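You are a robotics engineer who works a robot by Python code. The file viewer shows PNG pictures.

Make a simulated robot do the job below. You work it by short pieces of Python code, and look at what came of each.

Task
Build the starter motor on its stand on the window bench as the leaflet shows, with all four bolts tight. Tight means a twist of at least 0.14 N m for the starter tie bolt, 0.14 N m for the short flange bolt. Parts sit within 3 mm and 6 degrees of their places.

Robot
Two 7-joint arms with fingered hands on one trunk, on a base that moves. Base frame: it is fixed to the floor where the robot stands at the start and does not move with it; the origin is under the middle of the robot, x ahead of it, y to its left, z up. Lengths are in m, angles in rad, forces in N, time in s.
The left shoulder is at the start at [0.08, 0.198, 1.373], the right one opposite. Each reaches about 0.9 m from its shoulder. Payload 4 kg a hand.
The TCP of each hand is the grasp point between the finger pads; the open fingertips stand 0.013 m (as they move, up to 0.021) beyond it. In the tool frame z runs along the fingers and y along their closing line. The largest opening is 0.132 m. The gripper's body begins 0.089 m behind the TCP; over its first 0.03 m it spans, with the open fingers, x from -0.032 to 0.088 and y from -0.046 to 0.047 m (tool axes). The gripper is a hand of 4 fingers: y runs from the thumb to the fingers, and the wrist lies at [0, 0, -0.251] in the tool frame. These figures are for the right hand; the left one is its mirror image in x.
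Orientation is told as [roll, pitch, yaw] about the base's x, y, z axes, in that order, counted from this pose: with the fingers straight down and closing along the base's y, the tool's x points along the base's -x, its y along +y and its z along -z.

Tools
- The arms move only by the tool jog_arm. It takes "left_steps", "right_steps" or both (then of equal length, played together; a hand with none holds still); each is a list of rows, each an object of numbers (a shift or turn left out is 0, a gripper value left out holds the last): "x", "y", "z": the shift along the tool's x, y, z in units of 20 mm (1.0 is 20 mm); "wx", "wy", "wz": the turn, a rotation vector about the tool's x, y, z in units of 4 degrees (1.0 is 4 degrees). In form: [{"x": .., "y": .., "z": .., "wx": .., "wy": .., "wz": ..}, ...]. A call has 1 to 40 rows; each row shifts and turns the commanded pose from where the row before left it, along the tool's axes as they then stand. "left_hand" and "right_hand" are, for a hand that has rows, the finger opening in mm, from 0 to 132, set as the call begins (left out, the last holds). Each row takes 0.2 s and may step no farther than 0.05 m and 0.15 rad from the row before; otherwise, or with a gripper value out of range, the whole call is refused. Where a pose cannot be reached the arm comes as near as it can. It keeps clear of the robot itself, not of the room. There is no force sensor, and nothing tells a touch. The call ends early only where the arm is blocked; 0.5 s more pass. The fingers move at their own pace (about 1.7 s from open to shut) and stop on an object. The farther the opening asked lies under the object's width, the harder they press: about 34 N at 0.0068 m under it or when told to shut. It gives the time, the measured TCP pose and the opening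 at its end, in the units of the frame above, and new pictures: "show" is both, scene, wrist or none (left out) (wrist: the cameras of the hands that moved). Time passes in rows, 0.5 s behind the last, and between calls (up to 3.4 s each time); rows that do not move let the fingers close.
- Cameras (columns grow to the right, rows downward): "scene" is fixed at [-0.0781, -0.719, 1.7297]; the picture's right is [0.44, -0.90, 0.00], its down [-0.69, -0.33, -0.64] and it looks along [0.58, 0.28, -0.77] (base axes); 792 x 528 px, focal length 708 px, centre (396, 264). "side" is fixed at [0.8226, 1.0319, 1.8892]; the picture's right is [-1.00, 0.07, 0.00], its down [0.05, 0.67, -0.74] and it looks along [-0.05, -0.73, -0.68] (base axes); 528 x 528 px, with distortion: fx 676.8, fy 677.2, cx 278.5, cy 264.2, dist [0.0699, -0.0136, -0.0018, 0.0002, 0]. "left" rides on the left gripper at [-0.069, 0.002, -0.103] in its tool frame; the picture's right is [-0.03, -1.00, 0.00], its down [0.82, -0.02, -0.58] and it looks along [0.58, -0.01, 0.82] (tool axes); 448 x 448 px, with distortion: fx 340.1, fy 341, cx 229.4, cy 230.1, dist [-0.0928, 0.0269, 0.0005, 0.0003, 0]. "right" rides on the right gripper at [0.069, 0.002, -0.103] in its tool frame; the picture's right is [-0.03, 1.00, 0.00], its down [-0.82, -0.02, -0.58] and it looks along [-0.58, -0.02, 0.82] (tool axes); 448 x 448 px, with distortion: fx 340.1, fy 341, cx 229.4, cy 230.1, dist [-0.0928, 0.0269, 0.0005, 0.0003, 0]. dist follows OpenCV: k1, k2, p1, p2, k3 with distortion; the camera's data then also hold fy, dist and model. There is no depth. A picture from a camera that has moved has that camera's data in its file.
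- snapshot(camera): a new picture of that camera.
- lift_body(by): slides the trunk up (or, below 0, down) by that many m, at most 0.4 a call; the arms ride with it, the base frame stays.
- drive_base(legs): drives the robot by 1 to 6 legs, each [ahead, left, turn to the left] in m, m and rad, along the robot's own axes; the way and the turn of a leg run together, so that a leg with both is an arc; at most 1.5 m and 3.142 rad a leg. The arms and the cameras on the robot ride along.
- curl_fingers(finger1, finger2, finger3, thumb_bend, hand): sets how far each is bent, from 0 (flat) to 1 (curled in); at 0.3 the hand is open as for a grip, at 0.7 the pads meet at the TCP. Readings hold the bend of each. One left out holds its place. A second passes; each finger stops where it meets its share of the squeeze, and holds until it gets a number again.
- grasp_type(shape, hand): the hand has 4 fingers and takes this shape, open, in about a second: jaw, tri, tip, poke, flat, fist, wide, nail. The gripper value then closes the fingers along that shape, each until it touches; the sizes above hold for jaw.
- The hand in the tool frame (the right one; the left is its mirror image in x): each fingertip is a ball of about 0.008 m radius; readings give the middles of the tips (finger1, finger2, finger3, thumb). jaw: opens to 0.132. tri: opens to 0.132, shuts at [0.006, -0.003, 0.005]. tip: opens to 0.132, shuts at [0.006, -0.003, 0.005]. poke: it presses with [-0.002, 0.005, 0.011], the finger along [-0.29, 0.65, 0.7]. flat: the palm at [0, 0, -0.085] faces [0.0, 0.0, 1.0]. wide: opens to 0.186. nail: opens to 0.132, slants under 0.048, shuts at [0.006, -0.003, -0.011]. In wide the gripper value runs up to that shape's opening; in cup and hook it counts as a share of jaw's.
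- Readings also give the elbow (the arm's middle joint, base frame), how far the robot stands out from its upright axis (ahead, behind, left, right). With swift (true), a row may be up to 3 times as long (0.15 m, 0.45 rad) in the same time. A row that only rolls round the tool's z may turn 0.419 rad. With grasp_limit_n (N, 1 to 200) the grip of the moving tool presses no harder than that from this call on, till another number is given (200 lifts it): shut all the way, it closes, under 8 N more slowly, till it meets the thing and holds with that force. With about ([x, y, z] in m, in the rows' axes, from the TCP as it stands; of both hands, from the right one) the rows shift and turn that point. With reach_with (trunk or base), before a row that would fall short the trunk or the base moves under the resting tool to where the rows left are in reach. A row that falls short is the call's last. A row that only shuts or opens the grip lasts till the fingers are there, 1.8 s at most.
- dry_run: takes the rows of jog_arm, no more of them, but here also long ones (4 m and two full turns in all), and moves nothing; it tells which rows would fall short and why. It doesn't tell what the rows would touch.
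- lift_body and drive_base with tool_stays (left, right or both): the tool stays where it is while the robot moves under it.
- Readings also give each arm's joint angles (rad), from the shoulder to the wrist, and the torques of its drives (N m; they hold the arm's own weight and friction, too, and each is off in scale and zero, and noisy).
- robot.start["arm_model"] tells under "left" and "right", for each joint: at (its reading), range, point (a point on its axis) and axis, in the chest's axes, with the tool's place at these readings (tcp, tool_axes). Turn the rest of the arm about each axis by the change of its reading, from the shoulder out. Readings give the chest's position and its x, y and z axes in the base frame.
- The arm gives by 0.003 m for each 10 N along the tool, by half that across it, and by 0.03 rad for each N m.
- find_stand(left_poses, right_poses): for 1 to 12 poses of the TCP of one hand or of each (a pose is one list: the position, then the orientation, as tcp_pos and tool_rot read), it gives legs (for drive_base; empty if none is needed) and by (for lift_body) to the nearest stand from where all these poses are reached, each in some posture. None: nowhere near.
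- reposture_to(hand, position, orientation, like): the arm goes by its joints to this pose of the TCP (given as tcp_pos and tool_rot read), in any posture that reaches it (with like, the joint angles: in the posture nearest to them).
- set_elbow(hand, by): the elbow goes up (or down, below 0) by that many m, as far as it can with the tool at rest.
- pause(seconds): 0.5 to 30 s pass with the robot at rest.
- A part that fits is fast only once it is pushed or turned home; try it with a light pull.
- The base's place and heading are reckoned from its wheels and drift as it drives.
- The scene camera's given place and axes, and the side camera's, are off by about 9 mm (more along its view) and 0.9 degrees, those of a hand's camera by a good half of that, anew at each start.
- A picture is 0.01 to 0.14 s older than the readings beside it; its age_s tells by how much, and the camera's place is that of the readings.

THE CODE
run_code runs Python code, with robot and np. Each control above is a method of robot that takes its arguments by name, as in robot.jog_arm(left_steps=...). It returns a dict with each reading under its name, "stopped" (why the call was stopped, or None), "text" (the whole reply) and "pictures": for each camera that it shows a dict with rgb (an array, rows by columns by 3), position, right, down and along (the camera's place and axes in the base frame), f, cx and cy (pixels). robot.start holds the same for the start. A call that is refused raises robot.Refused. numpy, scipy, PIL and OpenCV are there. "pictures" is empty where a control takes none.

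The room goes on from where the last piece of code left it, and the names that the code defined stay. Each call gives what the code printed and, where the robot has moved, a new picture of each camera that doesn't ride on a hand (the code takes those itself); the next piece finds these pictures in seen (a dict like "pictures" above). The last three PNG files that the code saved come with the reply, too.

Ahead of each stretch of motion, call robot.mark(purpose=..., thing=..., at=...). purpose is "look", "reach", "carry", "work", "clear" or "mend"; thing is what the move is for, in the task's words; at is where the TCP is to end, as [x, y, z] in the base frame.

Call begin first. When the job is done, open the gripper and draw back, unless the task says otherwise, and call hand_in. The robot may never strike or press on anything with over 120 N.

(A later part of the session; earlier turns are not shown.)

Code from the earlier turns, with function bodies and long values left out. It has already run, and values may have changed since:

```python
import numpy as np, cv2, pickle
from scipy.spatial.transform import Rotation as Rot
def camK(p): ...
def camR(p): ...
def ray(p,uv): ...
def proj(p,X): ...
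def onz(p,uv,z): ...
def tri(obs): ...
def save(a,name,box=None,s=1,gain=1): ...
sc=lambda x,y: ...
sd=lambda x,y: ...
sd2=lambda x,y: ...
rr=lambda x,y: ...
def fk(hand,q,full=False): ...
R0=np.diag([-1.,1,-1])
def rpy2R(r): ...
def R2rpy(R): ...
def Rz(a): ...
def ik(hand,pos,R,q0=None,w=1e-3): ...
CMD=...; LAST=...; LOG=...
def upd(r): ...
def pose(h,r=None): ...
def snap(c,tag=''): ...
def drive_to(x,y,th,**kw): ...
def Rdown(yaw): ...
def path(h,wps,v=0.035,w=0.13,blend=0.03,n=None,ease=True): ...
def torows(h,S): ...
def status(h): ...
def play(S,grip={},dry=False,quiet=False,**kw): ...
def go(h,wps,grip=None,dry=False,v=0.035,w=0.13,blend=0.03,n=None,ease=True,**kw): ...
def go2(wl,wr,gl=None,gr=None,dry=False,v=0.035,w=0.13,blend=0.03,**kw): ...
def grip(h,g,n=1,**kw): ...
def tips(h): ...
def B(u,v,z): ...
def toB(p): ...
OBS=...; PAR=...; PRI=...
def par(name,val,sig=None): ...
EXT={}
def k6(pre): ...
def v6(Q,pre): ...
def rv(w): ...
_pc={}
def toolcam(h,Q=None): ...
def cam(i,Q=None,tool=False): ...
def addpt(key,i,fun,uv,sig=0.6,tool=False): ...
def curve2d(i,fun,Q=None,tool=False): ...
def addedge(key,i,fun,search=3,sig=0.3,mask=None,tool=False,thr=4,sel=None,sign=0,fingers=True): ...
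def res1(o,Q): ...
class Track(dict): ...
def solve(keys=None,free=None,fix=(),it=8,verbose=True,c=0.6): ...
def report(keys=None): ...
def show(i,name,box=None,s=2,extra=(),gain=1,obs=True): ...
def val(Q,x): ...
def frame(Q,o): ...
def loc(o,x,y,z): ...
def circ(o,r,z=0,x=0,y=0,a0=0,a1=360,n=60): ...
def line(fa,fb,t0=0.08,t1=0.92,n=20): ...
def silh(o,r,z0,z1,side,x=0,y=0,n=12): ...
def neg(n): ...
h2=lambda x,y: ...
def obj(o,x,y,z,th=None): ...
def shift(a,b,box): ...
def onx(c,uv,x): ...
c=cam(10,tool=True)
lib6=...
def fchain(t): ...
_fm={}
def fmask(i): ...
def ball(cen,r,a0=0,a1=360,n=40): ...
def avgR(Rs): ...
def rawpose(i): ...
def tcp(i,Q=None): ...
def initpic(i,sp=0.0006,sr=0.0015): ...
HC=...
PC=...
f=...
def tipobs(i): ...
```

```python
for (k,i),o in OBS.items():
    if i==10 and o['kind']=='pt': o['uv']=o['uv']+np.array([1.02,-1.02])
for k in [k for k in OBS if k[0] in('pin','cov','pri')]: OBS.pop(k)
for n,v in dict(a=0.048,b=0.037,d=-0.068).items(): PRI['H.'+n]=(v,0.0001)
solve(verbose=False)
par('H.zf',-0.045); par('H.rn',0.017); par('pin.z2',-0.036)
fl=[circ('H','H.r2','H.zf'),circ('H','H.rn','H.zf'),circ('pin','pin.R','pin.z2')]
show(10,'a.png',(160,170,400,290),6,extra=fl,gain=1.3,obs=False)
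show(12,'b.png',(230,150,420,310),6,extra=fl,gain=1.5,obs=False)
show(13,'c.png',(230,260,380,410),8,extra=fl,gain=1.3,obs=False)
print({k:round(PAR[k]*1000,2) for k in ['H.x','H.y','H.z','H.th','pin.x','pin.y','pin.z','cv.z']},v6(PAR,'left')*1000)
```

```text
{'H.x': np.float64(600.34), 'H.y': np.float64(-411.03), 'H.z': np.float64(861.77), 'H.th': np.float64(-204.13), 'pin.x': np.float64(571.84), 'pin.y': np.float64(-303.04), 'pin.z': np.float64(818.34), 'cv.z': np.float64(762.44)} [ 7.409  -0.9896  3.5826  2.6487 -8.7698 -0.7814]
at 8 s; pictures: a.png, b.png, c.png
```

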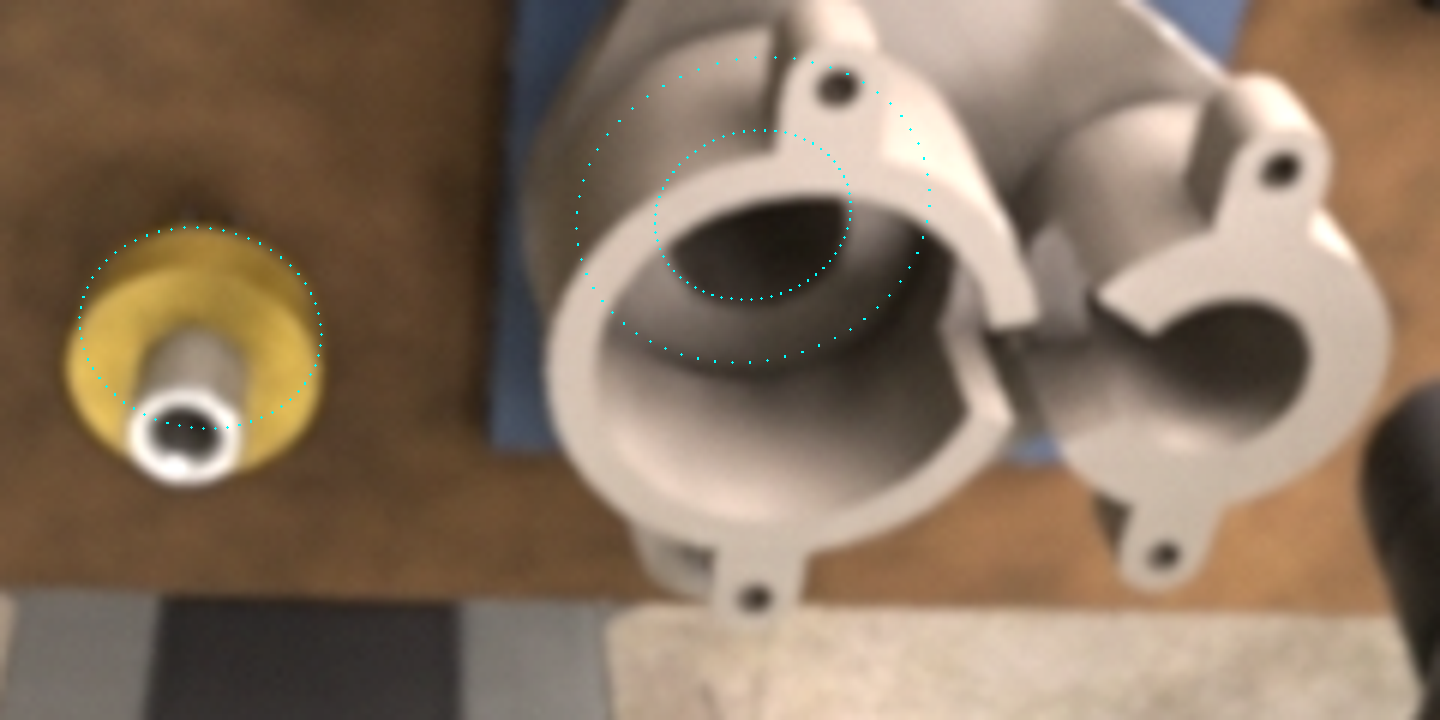

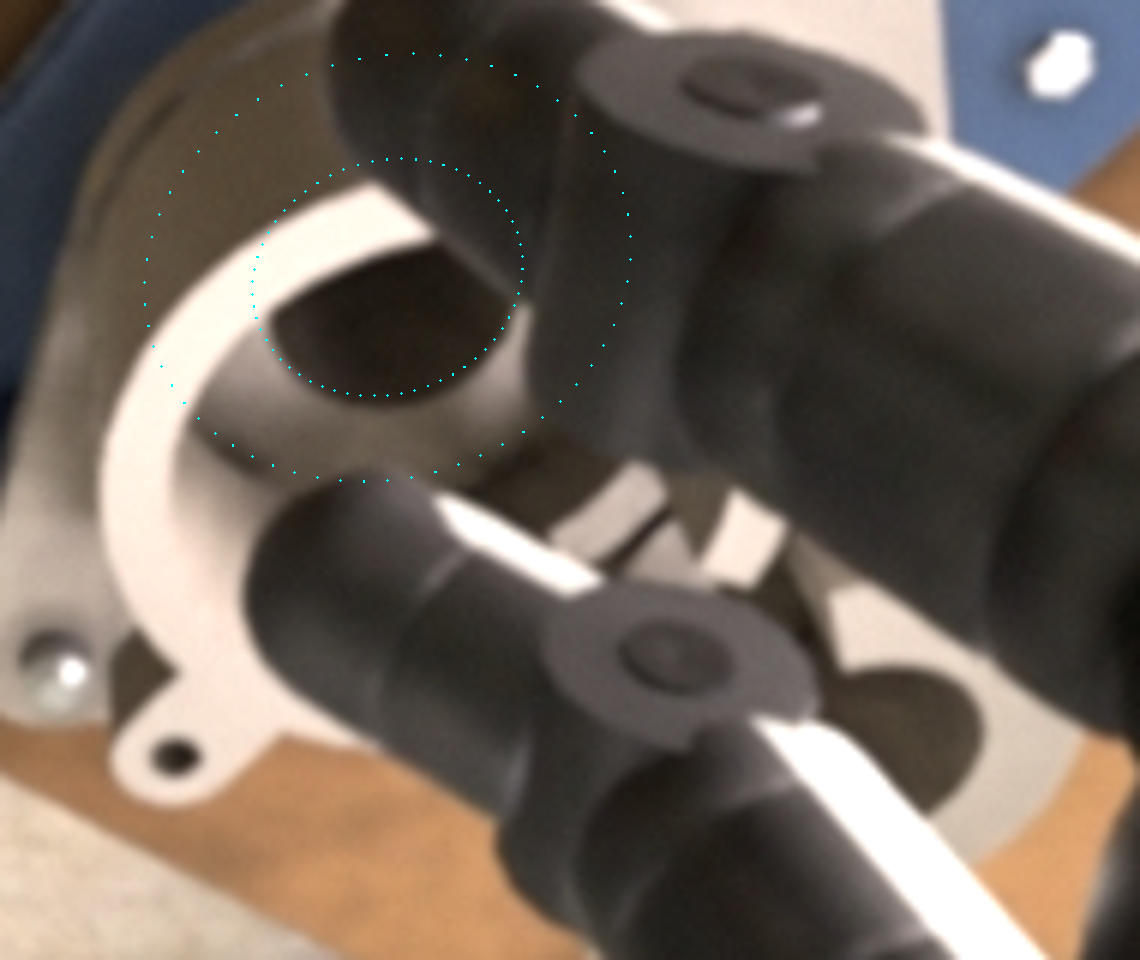

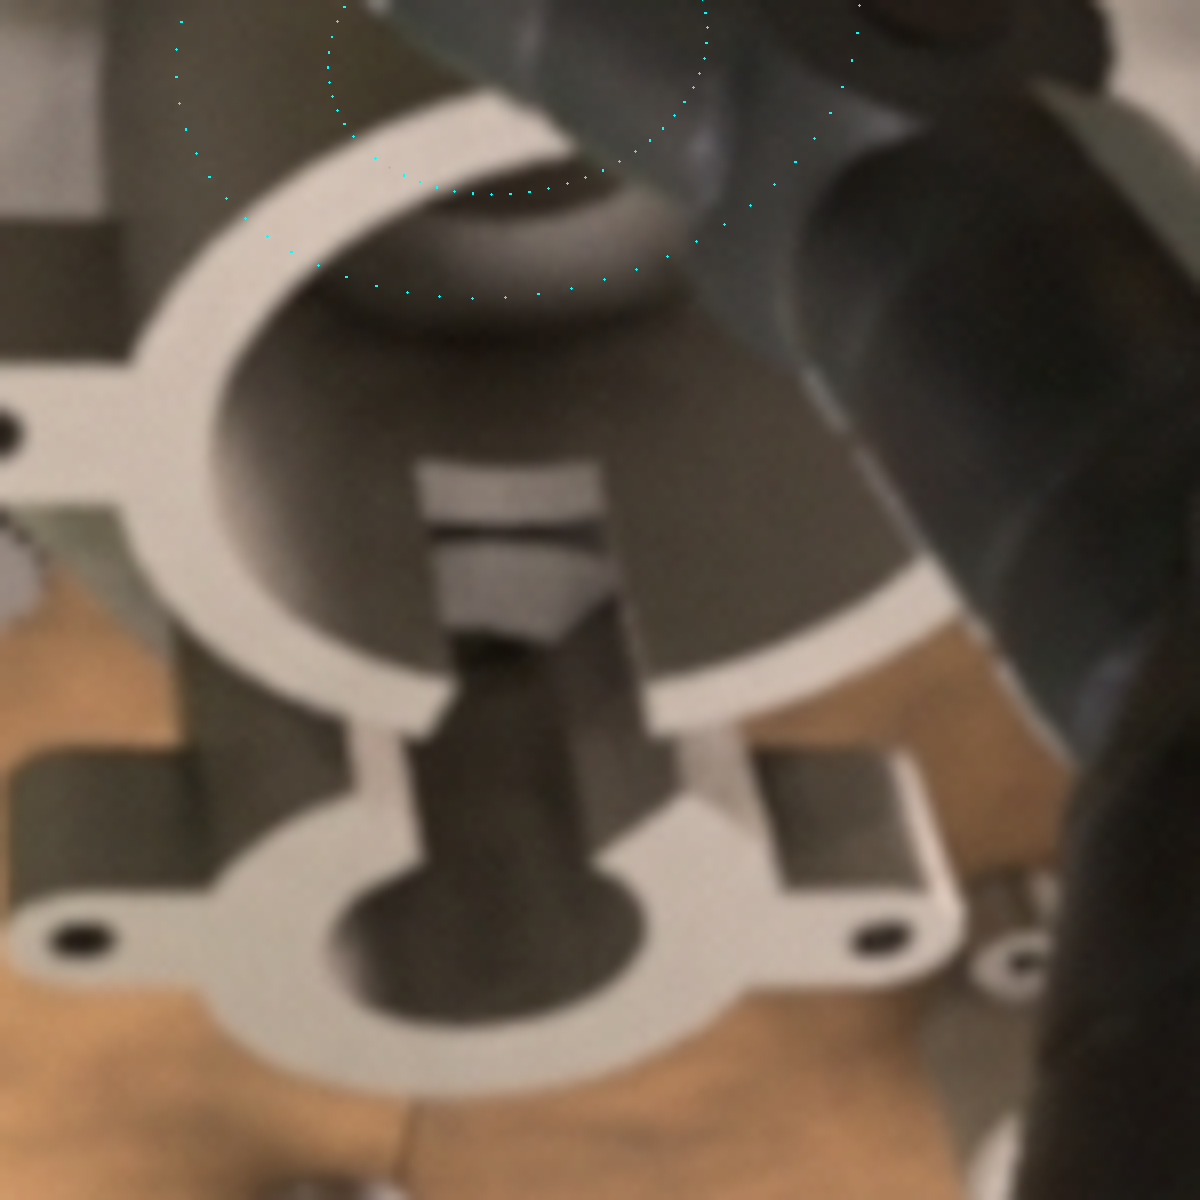

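```python
par('H.zf',-0.042); par('H.rn',0.016)
addedge('nose',10,circ('H','H.rn','H.zf',a0=110,a1=250,n=24),search=3); addedge('nose',12,circ('H','H.rn','H.zf',a0=140,a1=290,n=24),search=3); addedge('nose',13,circ('H','H.rn','H.zf',a0=235,a1=290,n=10),search=3)
addedge('pR2',10,circ('pin','pin.R','pin.z2',a0=-50,a1=50,n=14),search=2)
solve([k for k in OBS if k[0] in('nose','pR2')],free=['H.zf','H.rn','pin.z2'])
def offs(i):
    p,R=tcp(i); cp,cR=LOG[i]['cmd']; return p-cp,Rot.from_matrix(R@cR.T).as_rotvec()
for i in (10,12,13): print(i,offs(i)[0]*1000,offs(i)[1]*1000)
C0=np.array([PAR['H.x'],PAR['H.y'],0]); TH=PAR['H.th']
def O(o): return np.array([PAR[o+'.x'],PAR[o+'.y'],PAR[o+'.z']])
OFF={'left':offs(13)[0]}
def cmdfor(h,X,R,local): return np.array(X)-R@np.array(local)-OFF[h]
robot.mark(purpose='reach',thing='drive pinion (step 2)',at=list(O('pin')))
r=upd(robot.curl_fingers(finger2=0.3,finger3=0.3,hand='left')); tips('left')
R=CMD['left'][1]
tgt=cmdfor('left',O('pin')+[0,0,-0.004],R,[-0.018,0,0.005])
go('left',[(tgt+[0,0,0.03],None),(tgt,None)],v=0.02); tips('left')
p=snap('left','pin pre'); show(p['id'],'a.png',None,2.5,extra=list(PC.values()))
```

```text
H.rn=15.46(0.13) H.zf=-39.97(0.22) pin.z2=-35.71(0.22)
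10 [-1.385  0.213  0.538] [-0.4377  1.491  -0.439 ]
12 [-1.7428  1.4493  1.3013] [-1.5259  2.2716 -4.6127]
13 [-2.3785  1.7833  1.4192] [ 2.1044 -5.1941  2.1205]
tips [[-18.9, 27.7, 4.9], [18.4, 67.3, 7.8], [18.6, -66.5, 7.0], [-17.8, -28.2, 5.1]] [0.58, 0.34, 0.34, 0.58] fingers
left pos [ 0.568  -0.3218  0.819 ] rpy [-0.003 -0.005  1.372] | meas-cmd mm [-2.6  0.7  1.1] mrad [ 4.3 -3.9  1.2] w 0.0404 t 11.4
tips [[-18.9, 27.7, 4.9], [17.5, 74.3, 5.8], [18.7, -73.5, 6.1], [-18.1, -28.0, 6.6]] [0.58, 0.3, 0.3, 0.58] fingers
at 11 s; pictures: scene, side, a.png
```

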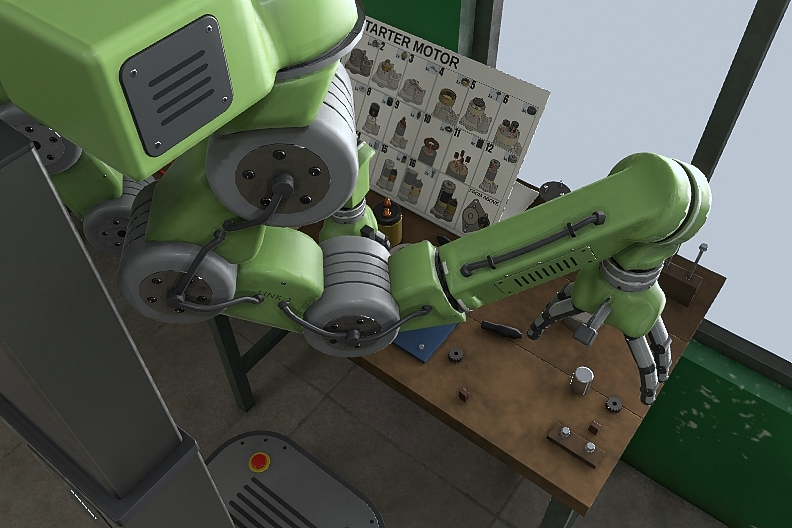

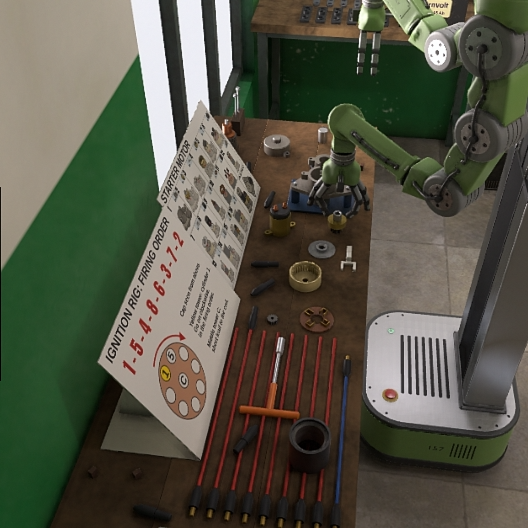

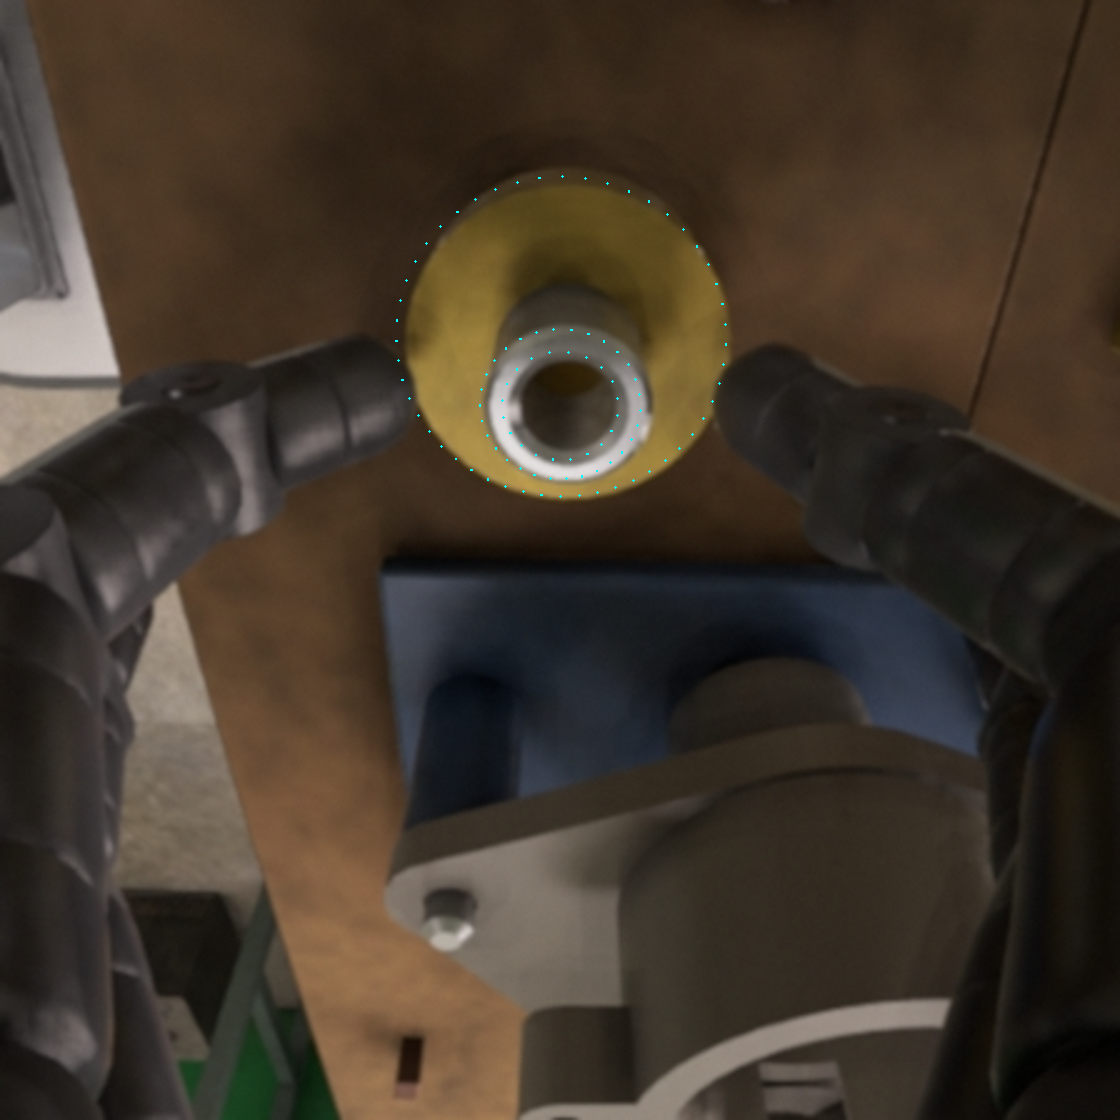

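```python
i=p['id']; initpic(i)
for s in (5,2):
    addedge('pR',i,PC['pR'],search=s); addedge('r1a',i,HC['r1a'],search=s);addedge('r2',i,HC['r2'],search=s)
    solve(verbose=False,it=4)
report([k for k in OBS if k[1]==i]); print(v6(PAR,'p%d'%i)*1000)
def intool(i,X):
    tp,tR=tcp(i); return tR.T@(np.array(X)-tp)
e=intool(i,O('pin')); print('sleeve top in tool mm',e*1000, O('pin'),O('H'))
OFF['left']=offs(i)[0]; print(OFF)
d=CMD['left'][1]@np.array([e[0]+0.018,e[1],0])
go('left',[(CMD['left'][0]+d,None)],n=1,grasp_limit_n=15)
r=upd(robot.curl_fingers(finger1=0.7,thumb_bend=0.7,hand='left')); tips('left'); print(LAST['left_grip_width'])
p=snap('left','pin held'); show(p['id'],'a.png',None,2.5,extra=list(PC.values()))
```

```text
pR@17:0.17/41 r1a@17:0.14/21 r2@17:0.12/22
[-0.5078  0.7734  0.4717 -0.0146  0.0095  0.2776]
sleeve top in tool mm [-18.4231  -0.5858   0.711 ] [ 0.5721 -0.3033  0.8184] [ 0.6007 -0.4113  0.862 ]
{'left': array([-0.0027,  0.0012,  0.0011])}
left pos [ 0.568  -0.3225  0.8184] rpy [-0.005 -0.003  1.372] | meas-cmd mm [-3.3 -0.3  0.5] mrad [ 2.  -5.5  1.2] w 0.0404 t 12.0
tips [[-17.9, 27.0, 8.8], [17.5, 74.3, 5.8], [18.7, -73.5, 6.1], [-18.5, -5.6, 4.6]] [0.58, 0.3, 0.3, 0.7] fingers
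0.017
at 13 s; pictures: scene, side, a.png
```

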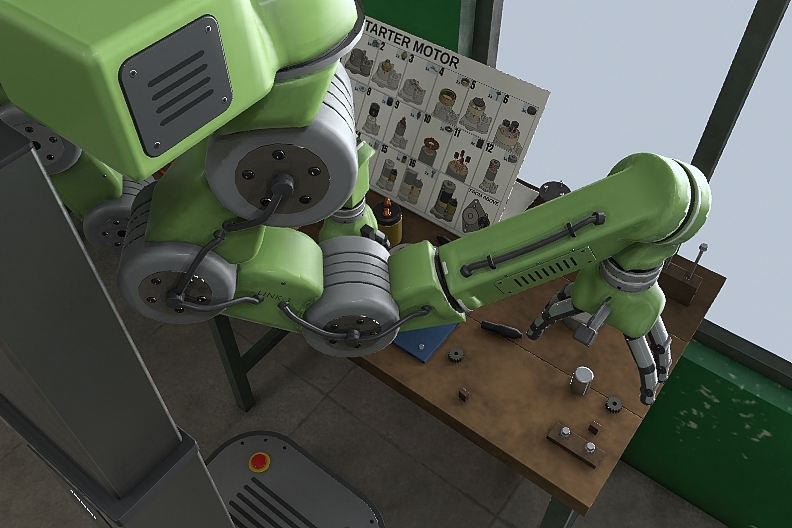

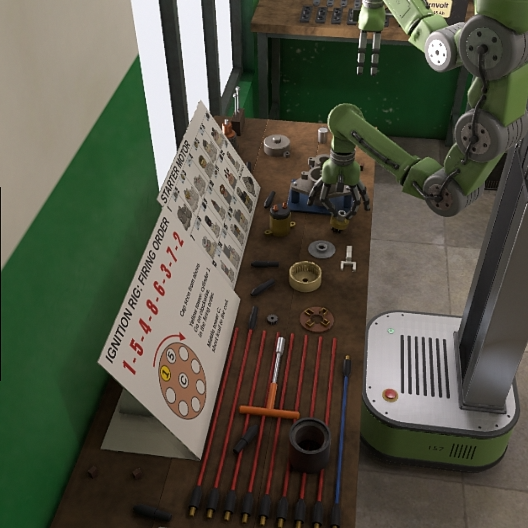

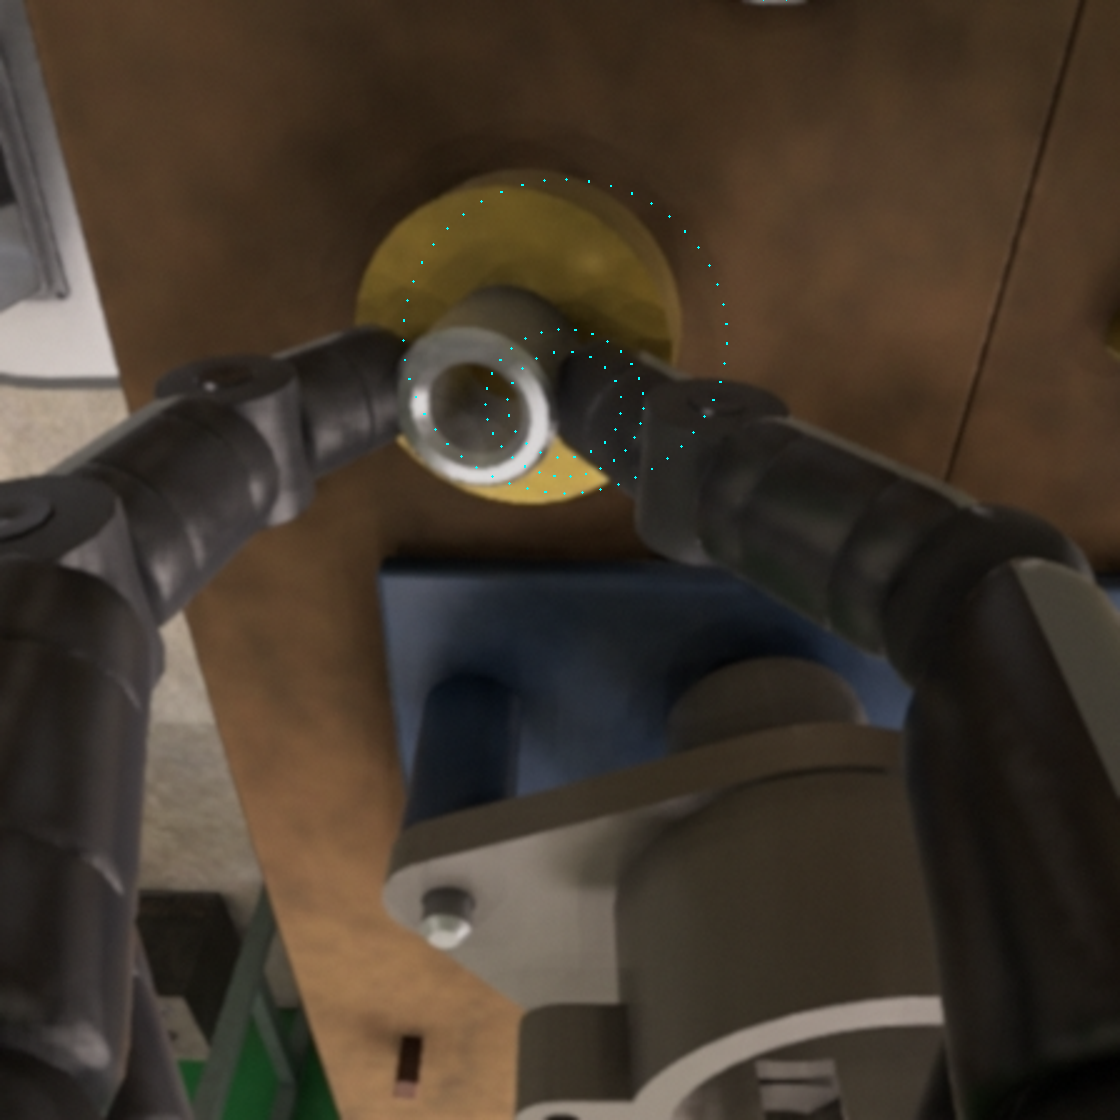

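```python
robot.mark(purpose='mend',thing='drive pinion (step 2)',at=list(CMD['left'][0]))
r=upd(robot.curl_fingers(finger1=0.6,thumb_bend=0.6,hand='left')); tips('left'); print(LAST['left_grip_width'])
p=snap('left','pin released'); show(p['id'],'a.png',None,2.5,extra=list(PC.values()))
```

```text
tips [[-18.9, 25.5, 6.6], [17.5, 74.3, 5.8], [18.7, -73.5, 6.1], [-18.4, -25.2, 5.7]] [0.6, 0.3, 0.3, 0.6] fingers
0.0346
at 15 s; pictures: scene, side, a.png
```

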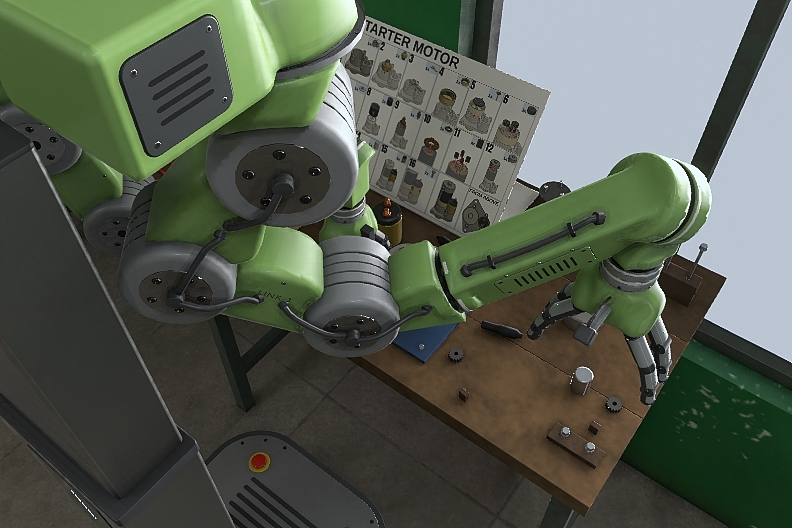

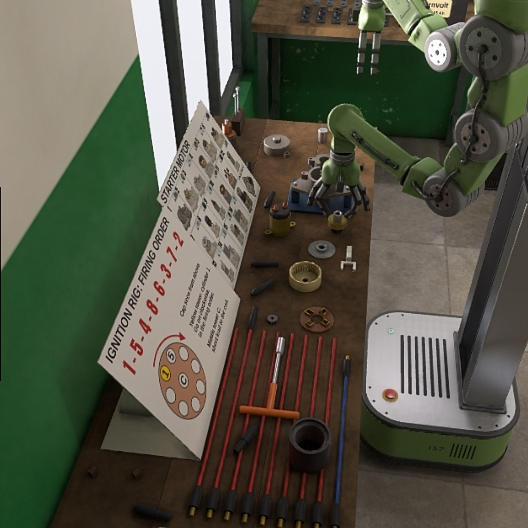

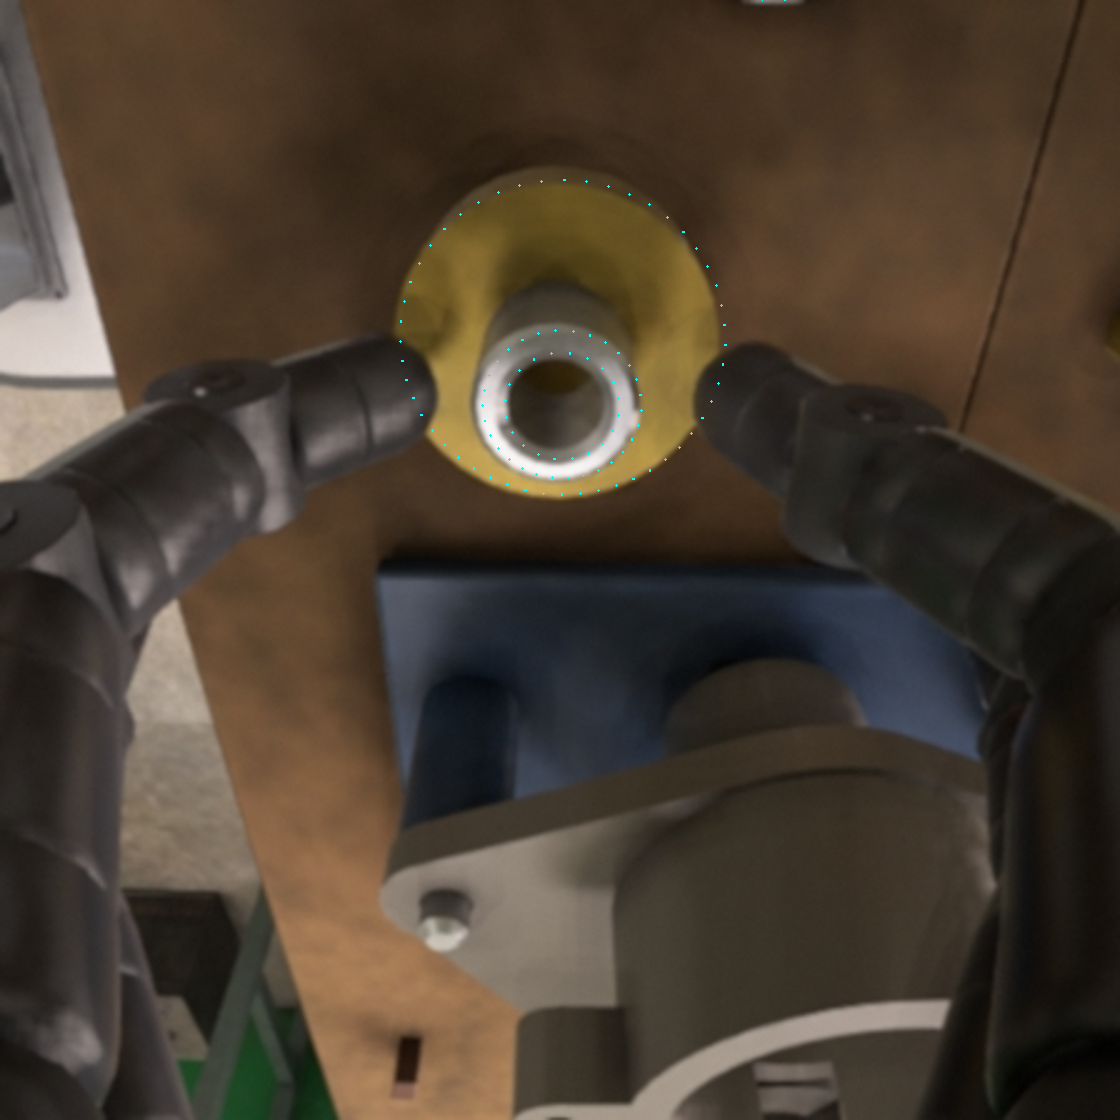

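```python
robot.mark(purpose='reach',thing='drive pinion (step 2)',at=list(CMD['left'][0]))
r=upd(robot.curl_fingers(finger1=0.68,thumb_bend=0.648,hand='left')); tips('left'); print(LAST['left_grip_width'])
p=snap('left','pin held'); show(p['id'],'a.png',(100,40,350,260),4,extra=list(PC.values()))
```

```text
tips [[-17.9, 12.8, 5.8], [17.5, 74.3, 5.8], [18.7, -73.5, 6.1], [-18.2, -20.8, 5.3]] [0.67, 0.3, 0.3, 0.63] fingers
0.0172
at 16 s; pictures: scene, side, a.png
```

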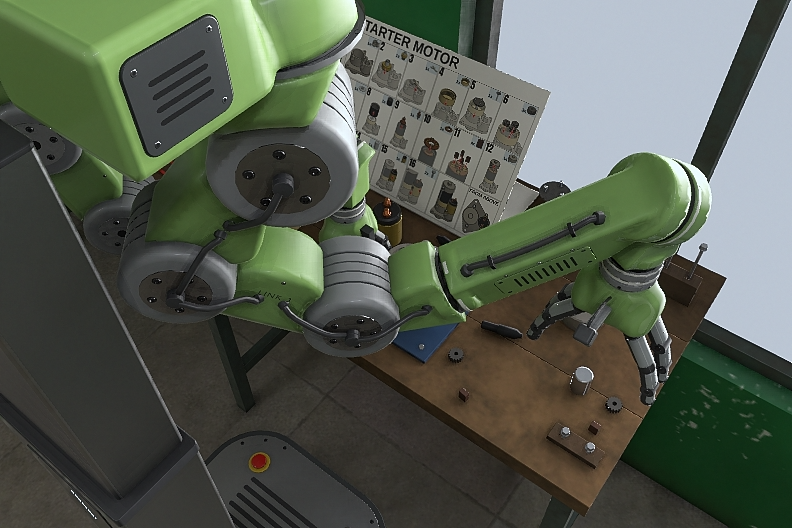

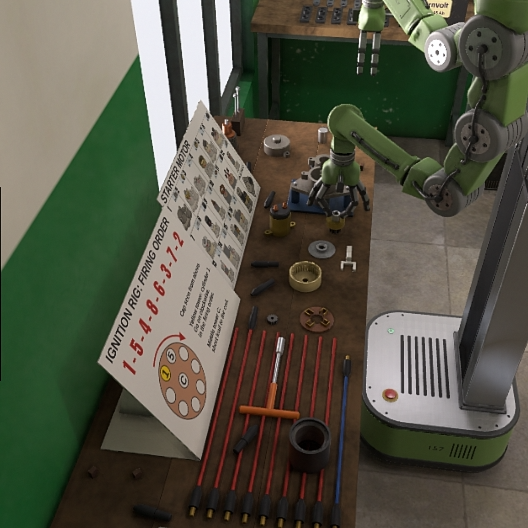

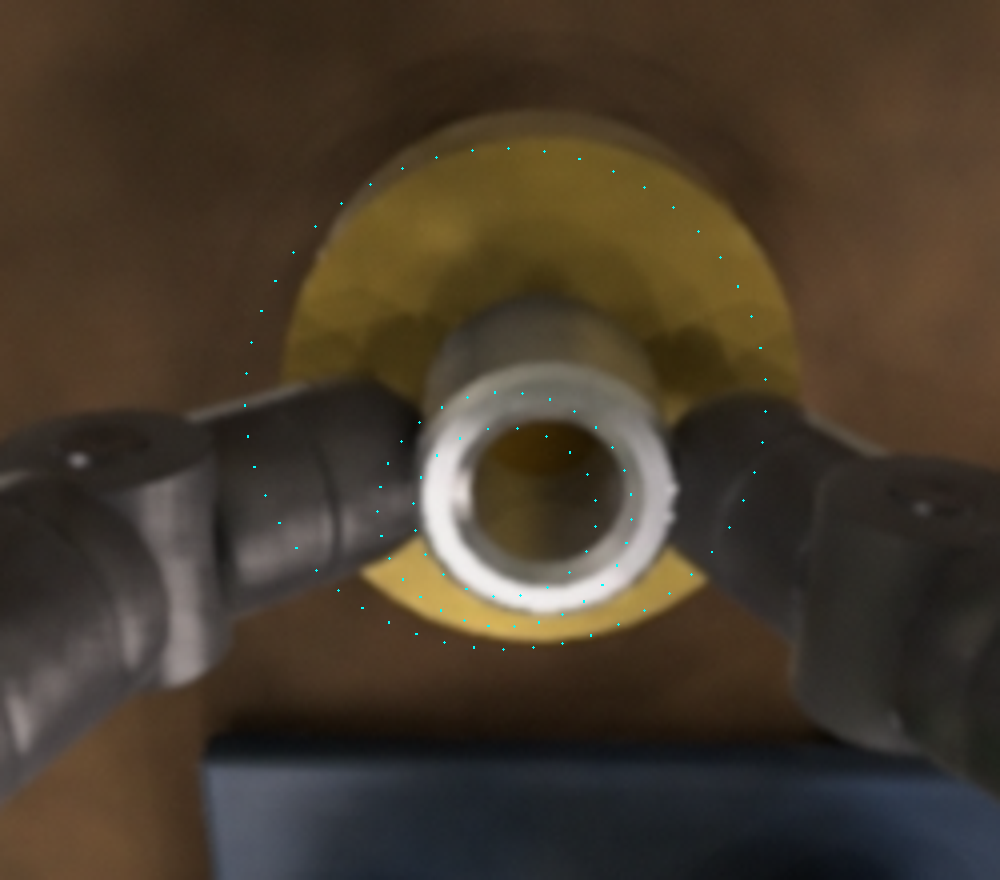

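```python
robot.mark(purpose='carry',thing='drive pinion (step 2)',at=list(O('H')))
go('left',[(CMD['left'][0]+[0,0,0.03],None)],v=0.012); tips('left')
p=snap('left','pin lifted'); i=p['id']
def inhand(o,x,y,z,th=None,st=0.05):
    obj(o,x,y,z,th); par(o+'.tx',np.pi,st); par(o+'.ty',0,st)
# in-hand frame: tool axes, part z up = tool -z
def frame(Q,o):
    a=Q.get(o+'.th',0.); c,s=np.cos(a),np.sin(a)
    R=np.array([[c,-s,0],[s,c,0],[0,0,1.]])
    if o in INHAND: R=R0@R
    if o+'.tx' in Q: R=rv(np.array([Q[o+'.tx'],Q[o+'.ty'],0]))@R
    return np.array([Q[o+'.x'],Q[o+'.y'],Q[o+'.z']]),R
INHAND=set()
def inhand(o,x,y,z,th=None,st=0.05,sz=0.002):
    INHAND.add(o); obj(o,x,y,z,th); par(o+'.tx',0,st); par(o+'.ty',0,st); PRI[o+'.z']=(z,sz)
inhand('hp',-0.019,-0.004,0.001)
par('pin.r',0.0105)
def pinfit(i):
    ks=[]
    for s in (6,3,2):
        addedge('hR',i,circ('hp','pin.R','pin.z1',n=70),search=s,tool=True)
        addedge('hr',i,circ('hp','pin.r',n=40),search=s,tool=True,fingers=False)
        solve([('hR',i),('hr',i)],free=['hp','pin.r'],verbose=s==2)
    report([('hR',i),('hr',i)])
pinfit(i); show(i,'a.png',(100,40,350,260),4)
```

```text
left pos [ 0.5691 -0.3211  0.8498] rpy [-0.003 -0.002  1.37 ] | meas-cmd mm [-2.2  1.1  1.9] mrad [ 1.4 -3.3 -0.8] w 0.0135 t 17.1
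tips [[-17.1, 10.2, 5.7], [17.5, 74.3, 5.8], [18.7, -73.5, 6.1], [-18.0, -17.0, 4.9]] [0.68, 0.3, 0.3, 0.65] fingers
hp.tx=38.31(5.24) hp.ty=122.13(4.35) hp.x=-22.08(0.12) hp.y=-3.13(0.06) hp.z=-1.26(0.25) pin.r=7.80(0.06)
hR@21:0.69/11 hr@21:0.28/6
at 17 s; pictures: scene, side, a.png
```

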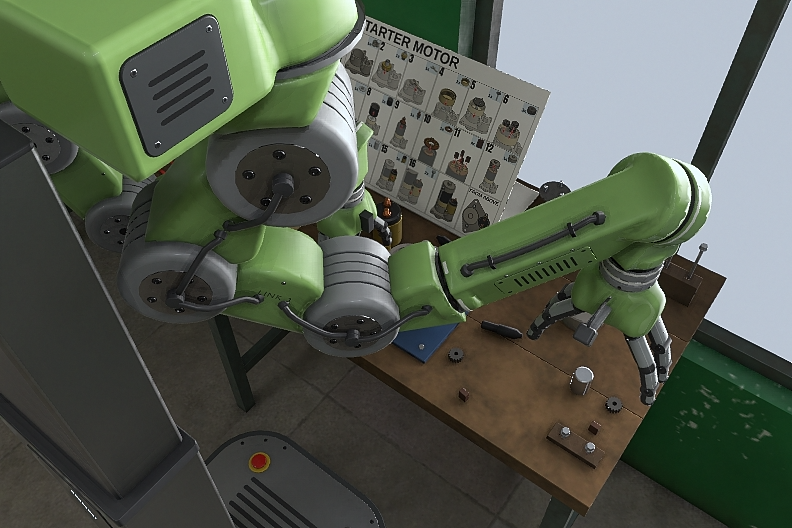

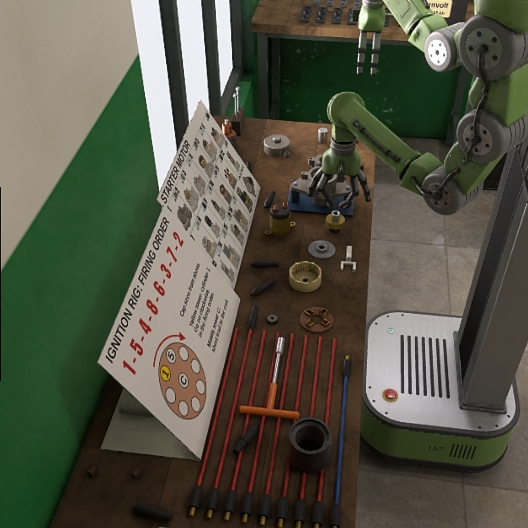

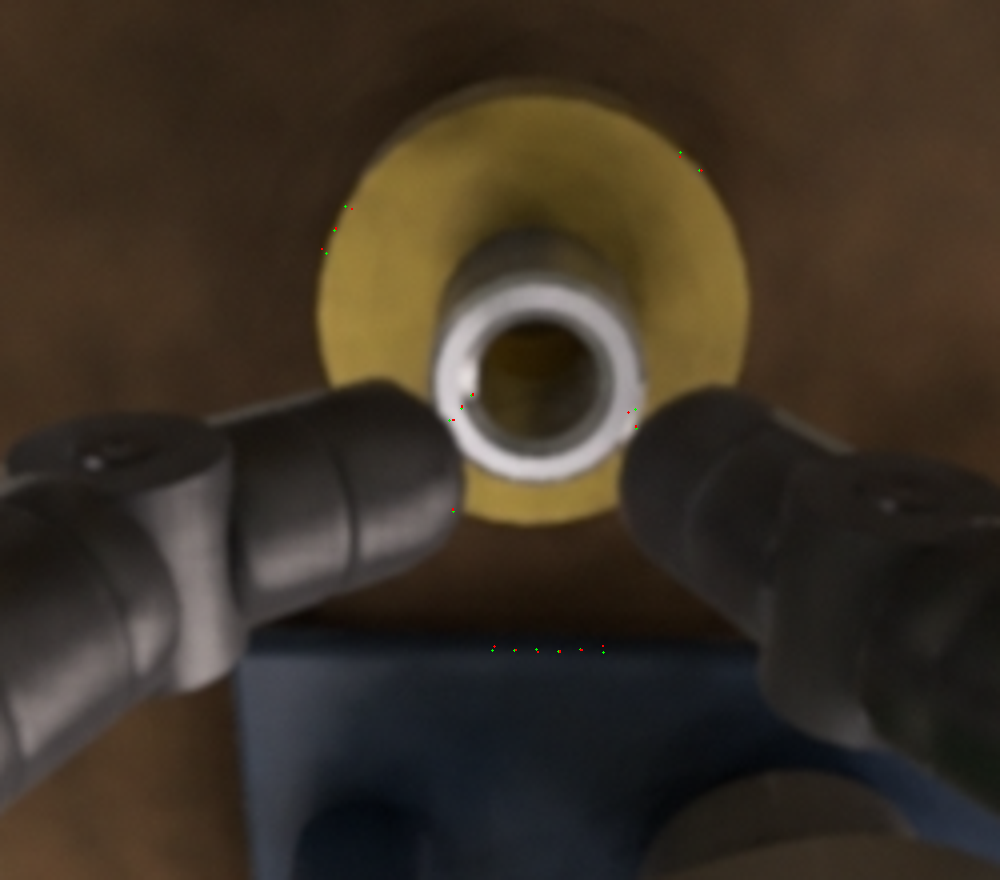

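```python
for k in [('hR',21),('hr',21)]: OBS.pop(k,None)
par('pin.r',0.0105); i=21; initpic(i)
X=onz(cam(i),(100+538/4-.5,40+381/4-.5),PAR['pin.z']); obj('pin2',*X); PRI['pin2.z']=(PAR['pin.z'],0.0002)
for s in (5,2):
    addedge('pR',i,circ('pin2','pin.R','pin.z1',n=60),search=s); addedge('pr',i,circ('pin2','pin.r',n=40),search=s,fingers=False)
    addedge('r1a',i,HC['r1a'],search=s);addedge('r2',i,HC['r2'],search=s)
    solve([k for k in OBS if k[1]==i],free=['pin2','p21','pin.r'])
report([k for k in OBS if k[1]==i]); show(i,'a.png',None,2.5)
print(offs(i)[0]*1000,O('pin2')-O('pin'))
OFF['left']=offs(i)[0]
R=CMD['left'][1]
tgt=cmdfor('left',O('pin2')+[0,0,-0.006],R,[-0.018,0,0.005])
robot.mark(purpose='mend',thing='drive pinion (step 2)',at=list(tgt))
go('left',[(tgt+[0,0,0.022],None),(tgt,None)],grip=36,v=0.008); tips('left')
p=snap('left','pin pre2'); show(p['id'],'b.png',(100,40,350,260),4,extra=[circ('pin2','pin.r')])
```

```text
pin.r=10.05(0.04) pin2.x=576.49(0.19) pin2.y=-304.29(0.21) pin2.z=818.35(0.18)
pin.r=10.02(0.04) pin2.x=576.45(0.19) pin2.y=-304.17(0.21) pin2.z=818.33(0.18)
pR@21:0.29/40 pr@21:0.23/38 r1a@21:0.09/27 r2@21:0.17/64
[-1.6502  1.7615  1.8141] [ 0.0043 -0.0008 -0.0001]
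left pos [ 0.5739 -0.3213  0.8172] rpy [-0.003 -0.003  1.37 ] | meas-cmd mm [-0.6  2.3  1.7] mrad [ 2.3 -3.5 -0.8] w 0.0381 t 18.7
tips [[-18.4, 23.3, 4.3], [17.9, 30.1, 4.9], [18.4, -30.1, 5.2], [-18.0, -24.9, 4.4]] [0.61, 0.57, 0.57, 0.59] tip
at 19 s; pictures: scene, side, a.png, b.png
```

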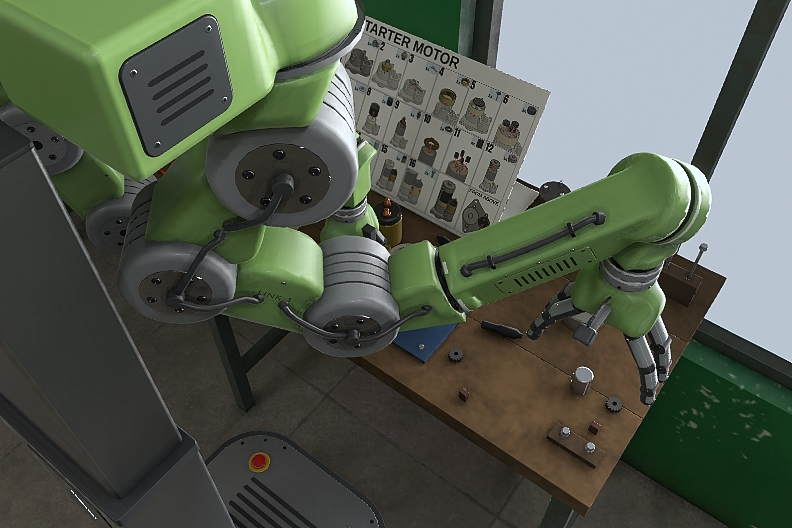

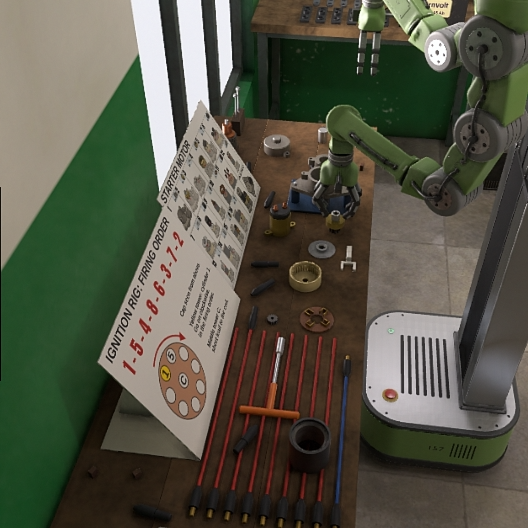

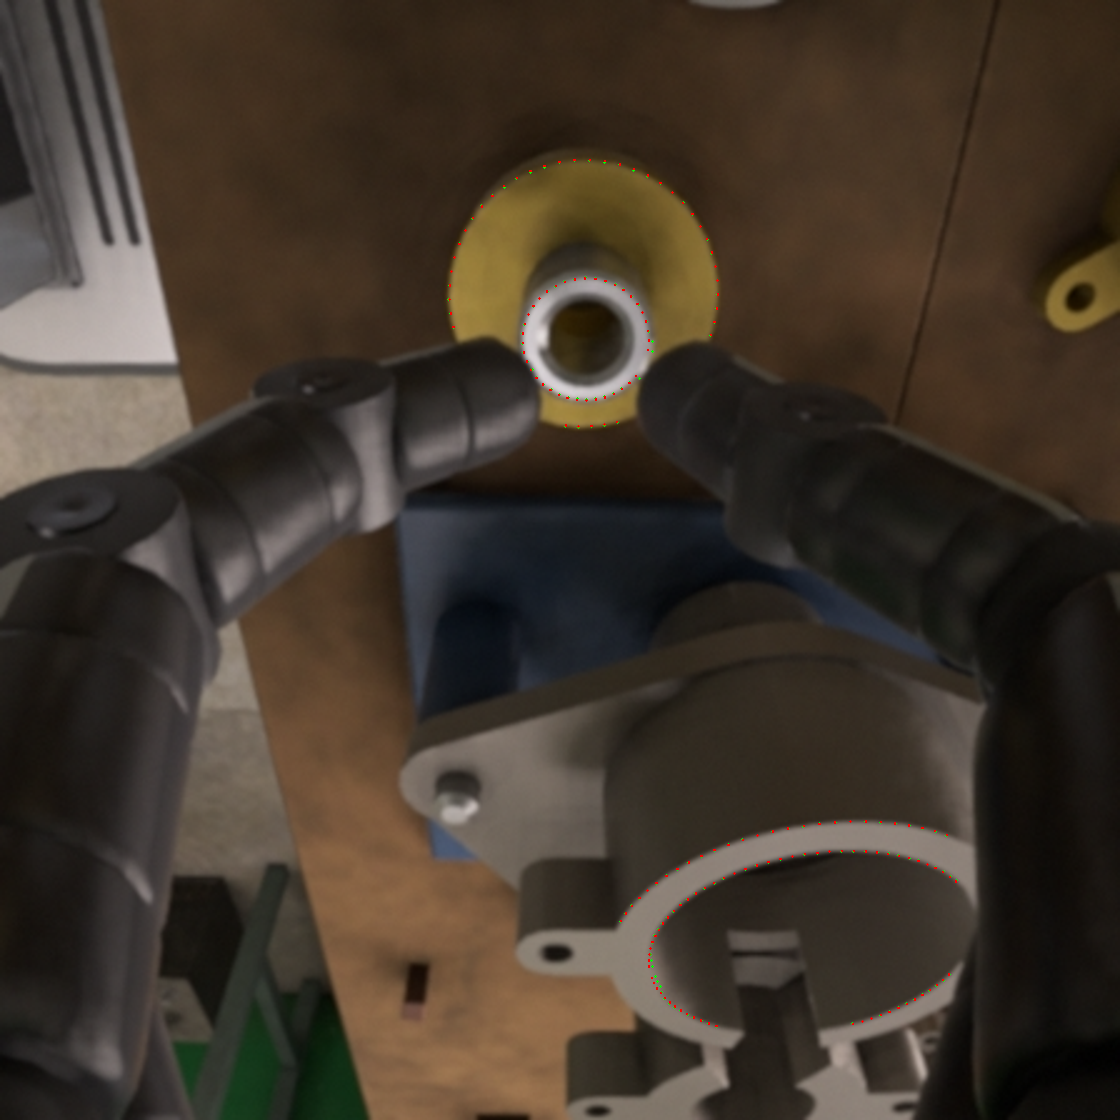

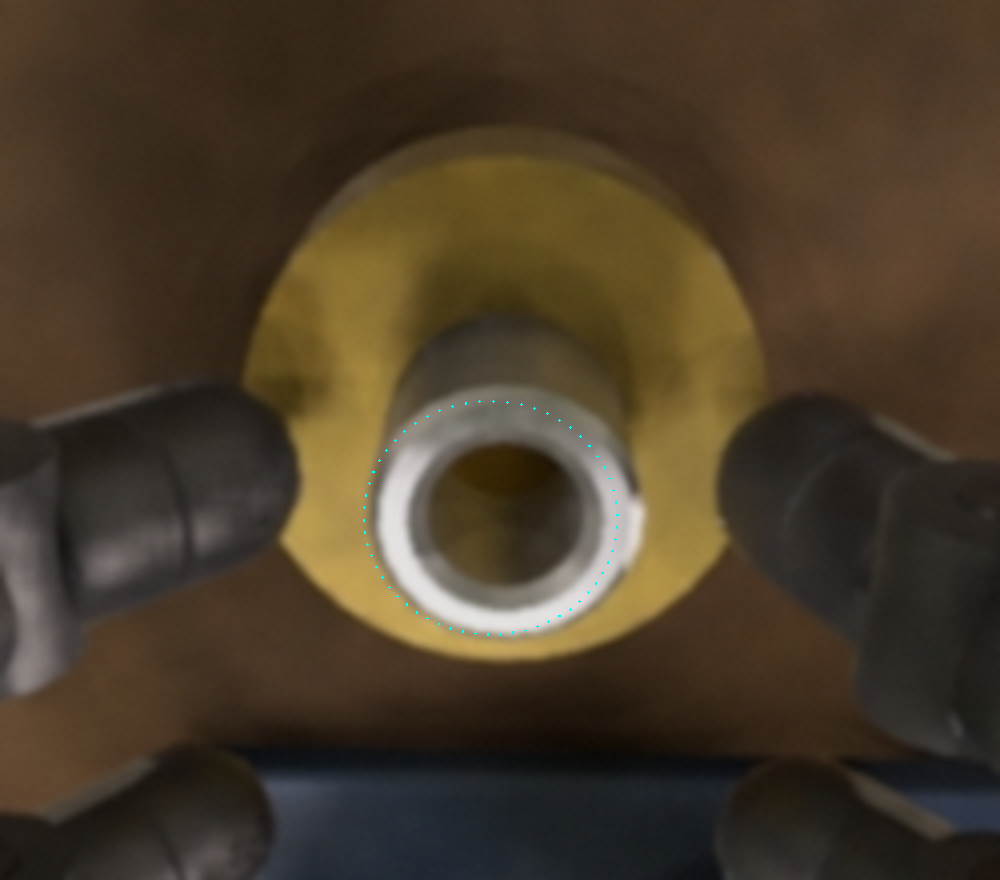

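```python
robot.mark(purpose='reach',thing='drive pinion (step 2)',at=list(CMD['left'][0]))
grip('left',0,grasp_limit_n=20)
p=snap('left','pin held2'); show(p['id'],'b.png',(60,40,400,340),3.5,extra=[circ('pin2','pin.r')])
```

```text
left pos [ 0.5739 -0.3214  0.8172] rpy [-0.003 -0.002  1.37 ] | meas-cmd mm [-0.6  2.2  1.7] mrad [ 1.4 -3.3 -0.8] w 0.0163 t 20.0
tips [[-17.7, 18.4, 4.7], [18.6, 12.6, 4.8], [18.3, -11.9, 5.2], [-17.3, -18.1, 4.8]] [0.64, 0.68, 0.68, 0.64]
at 20 s; pictures: scene, side, b.png
```

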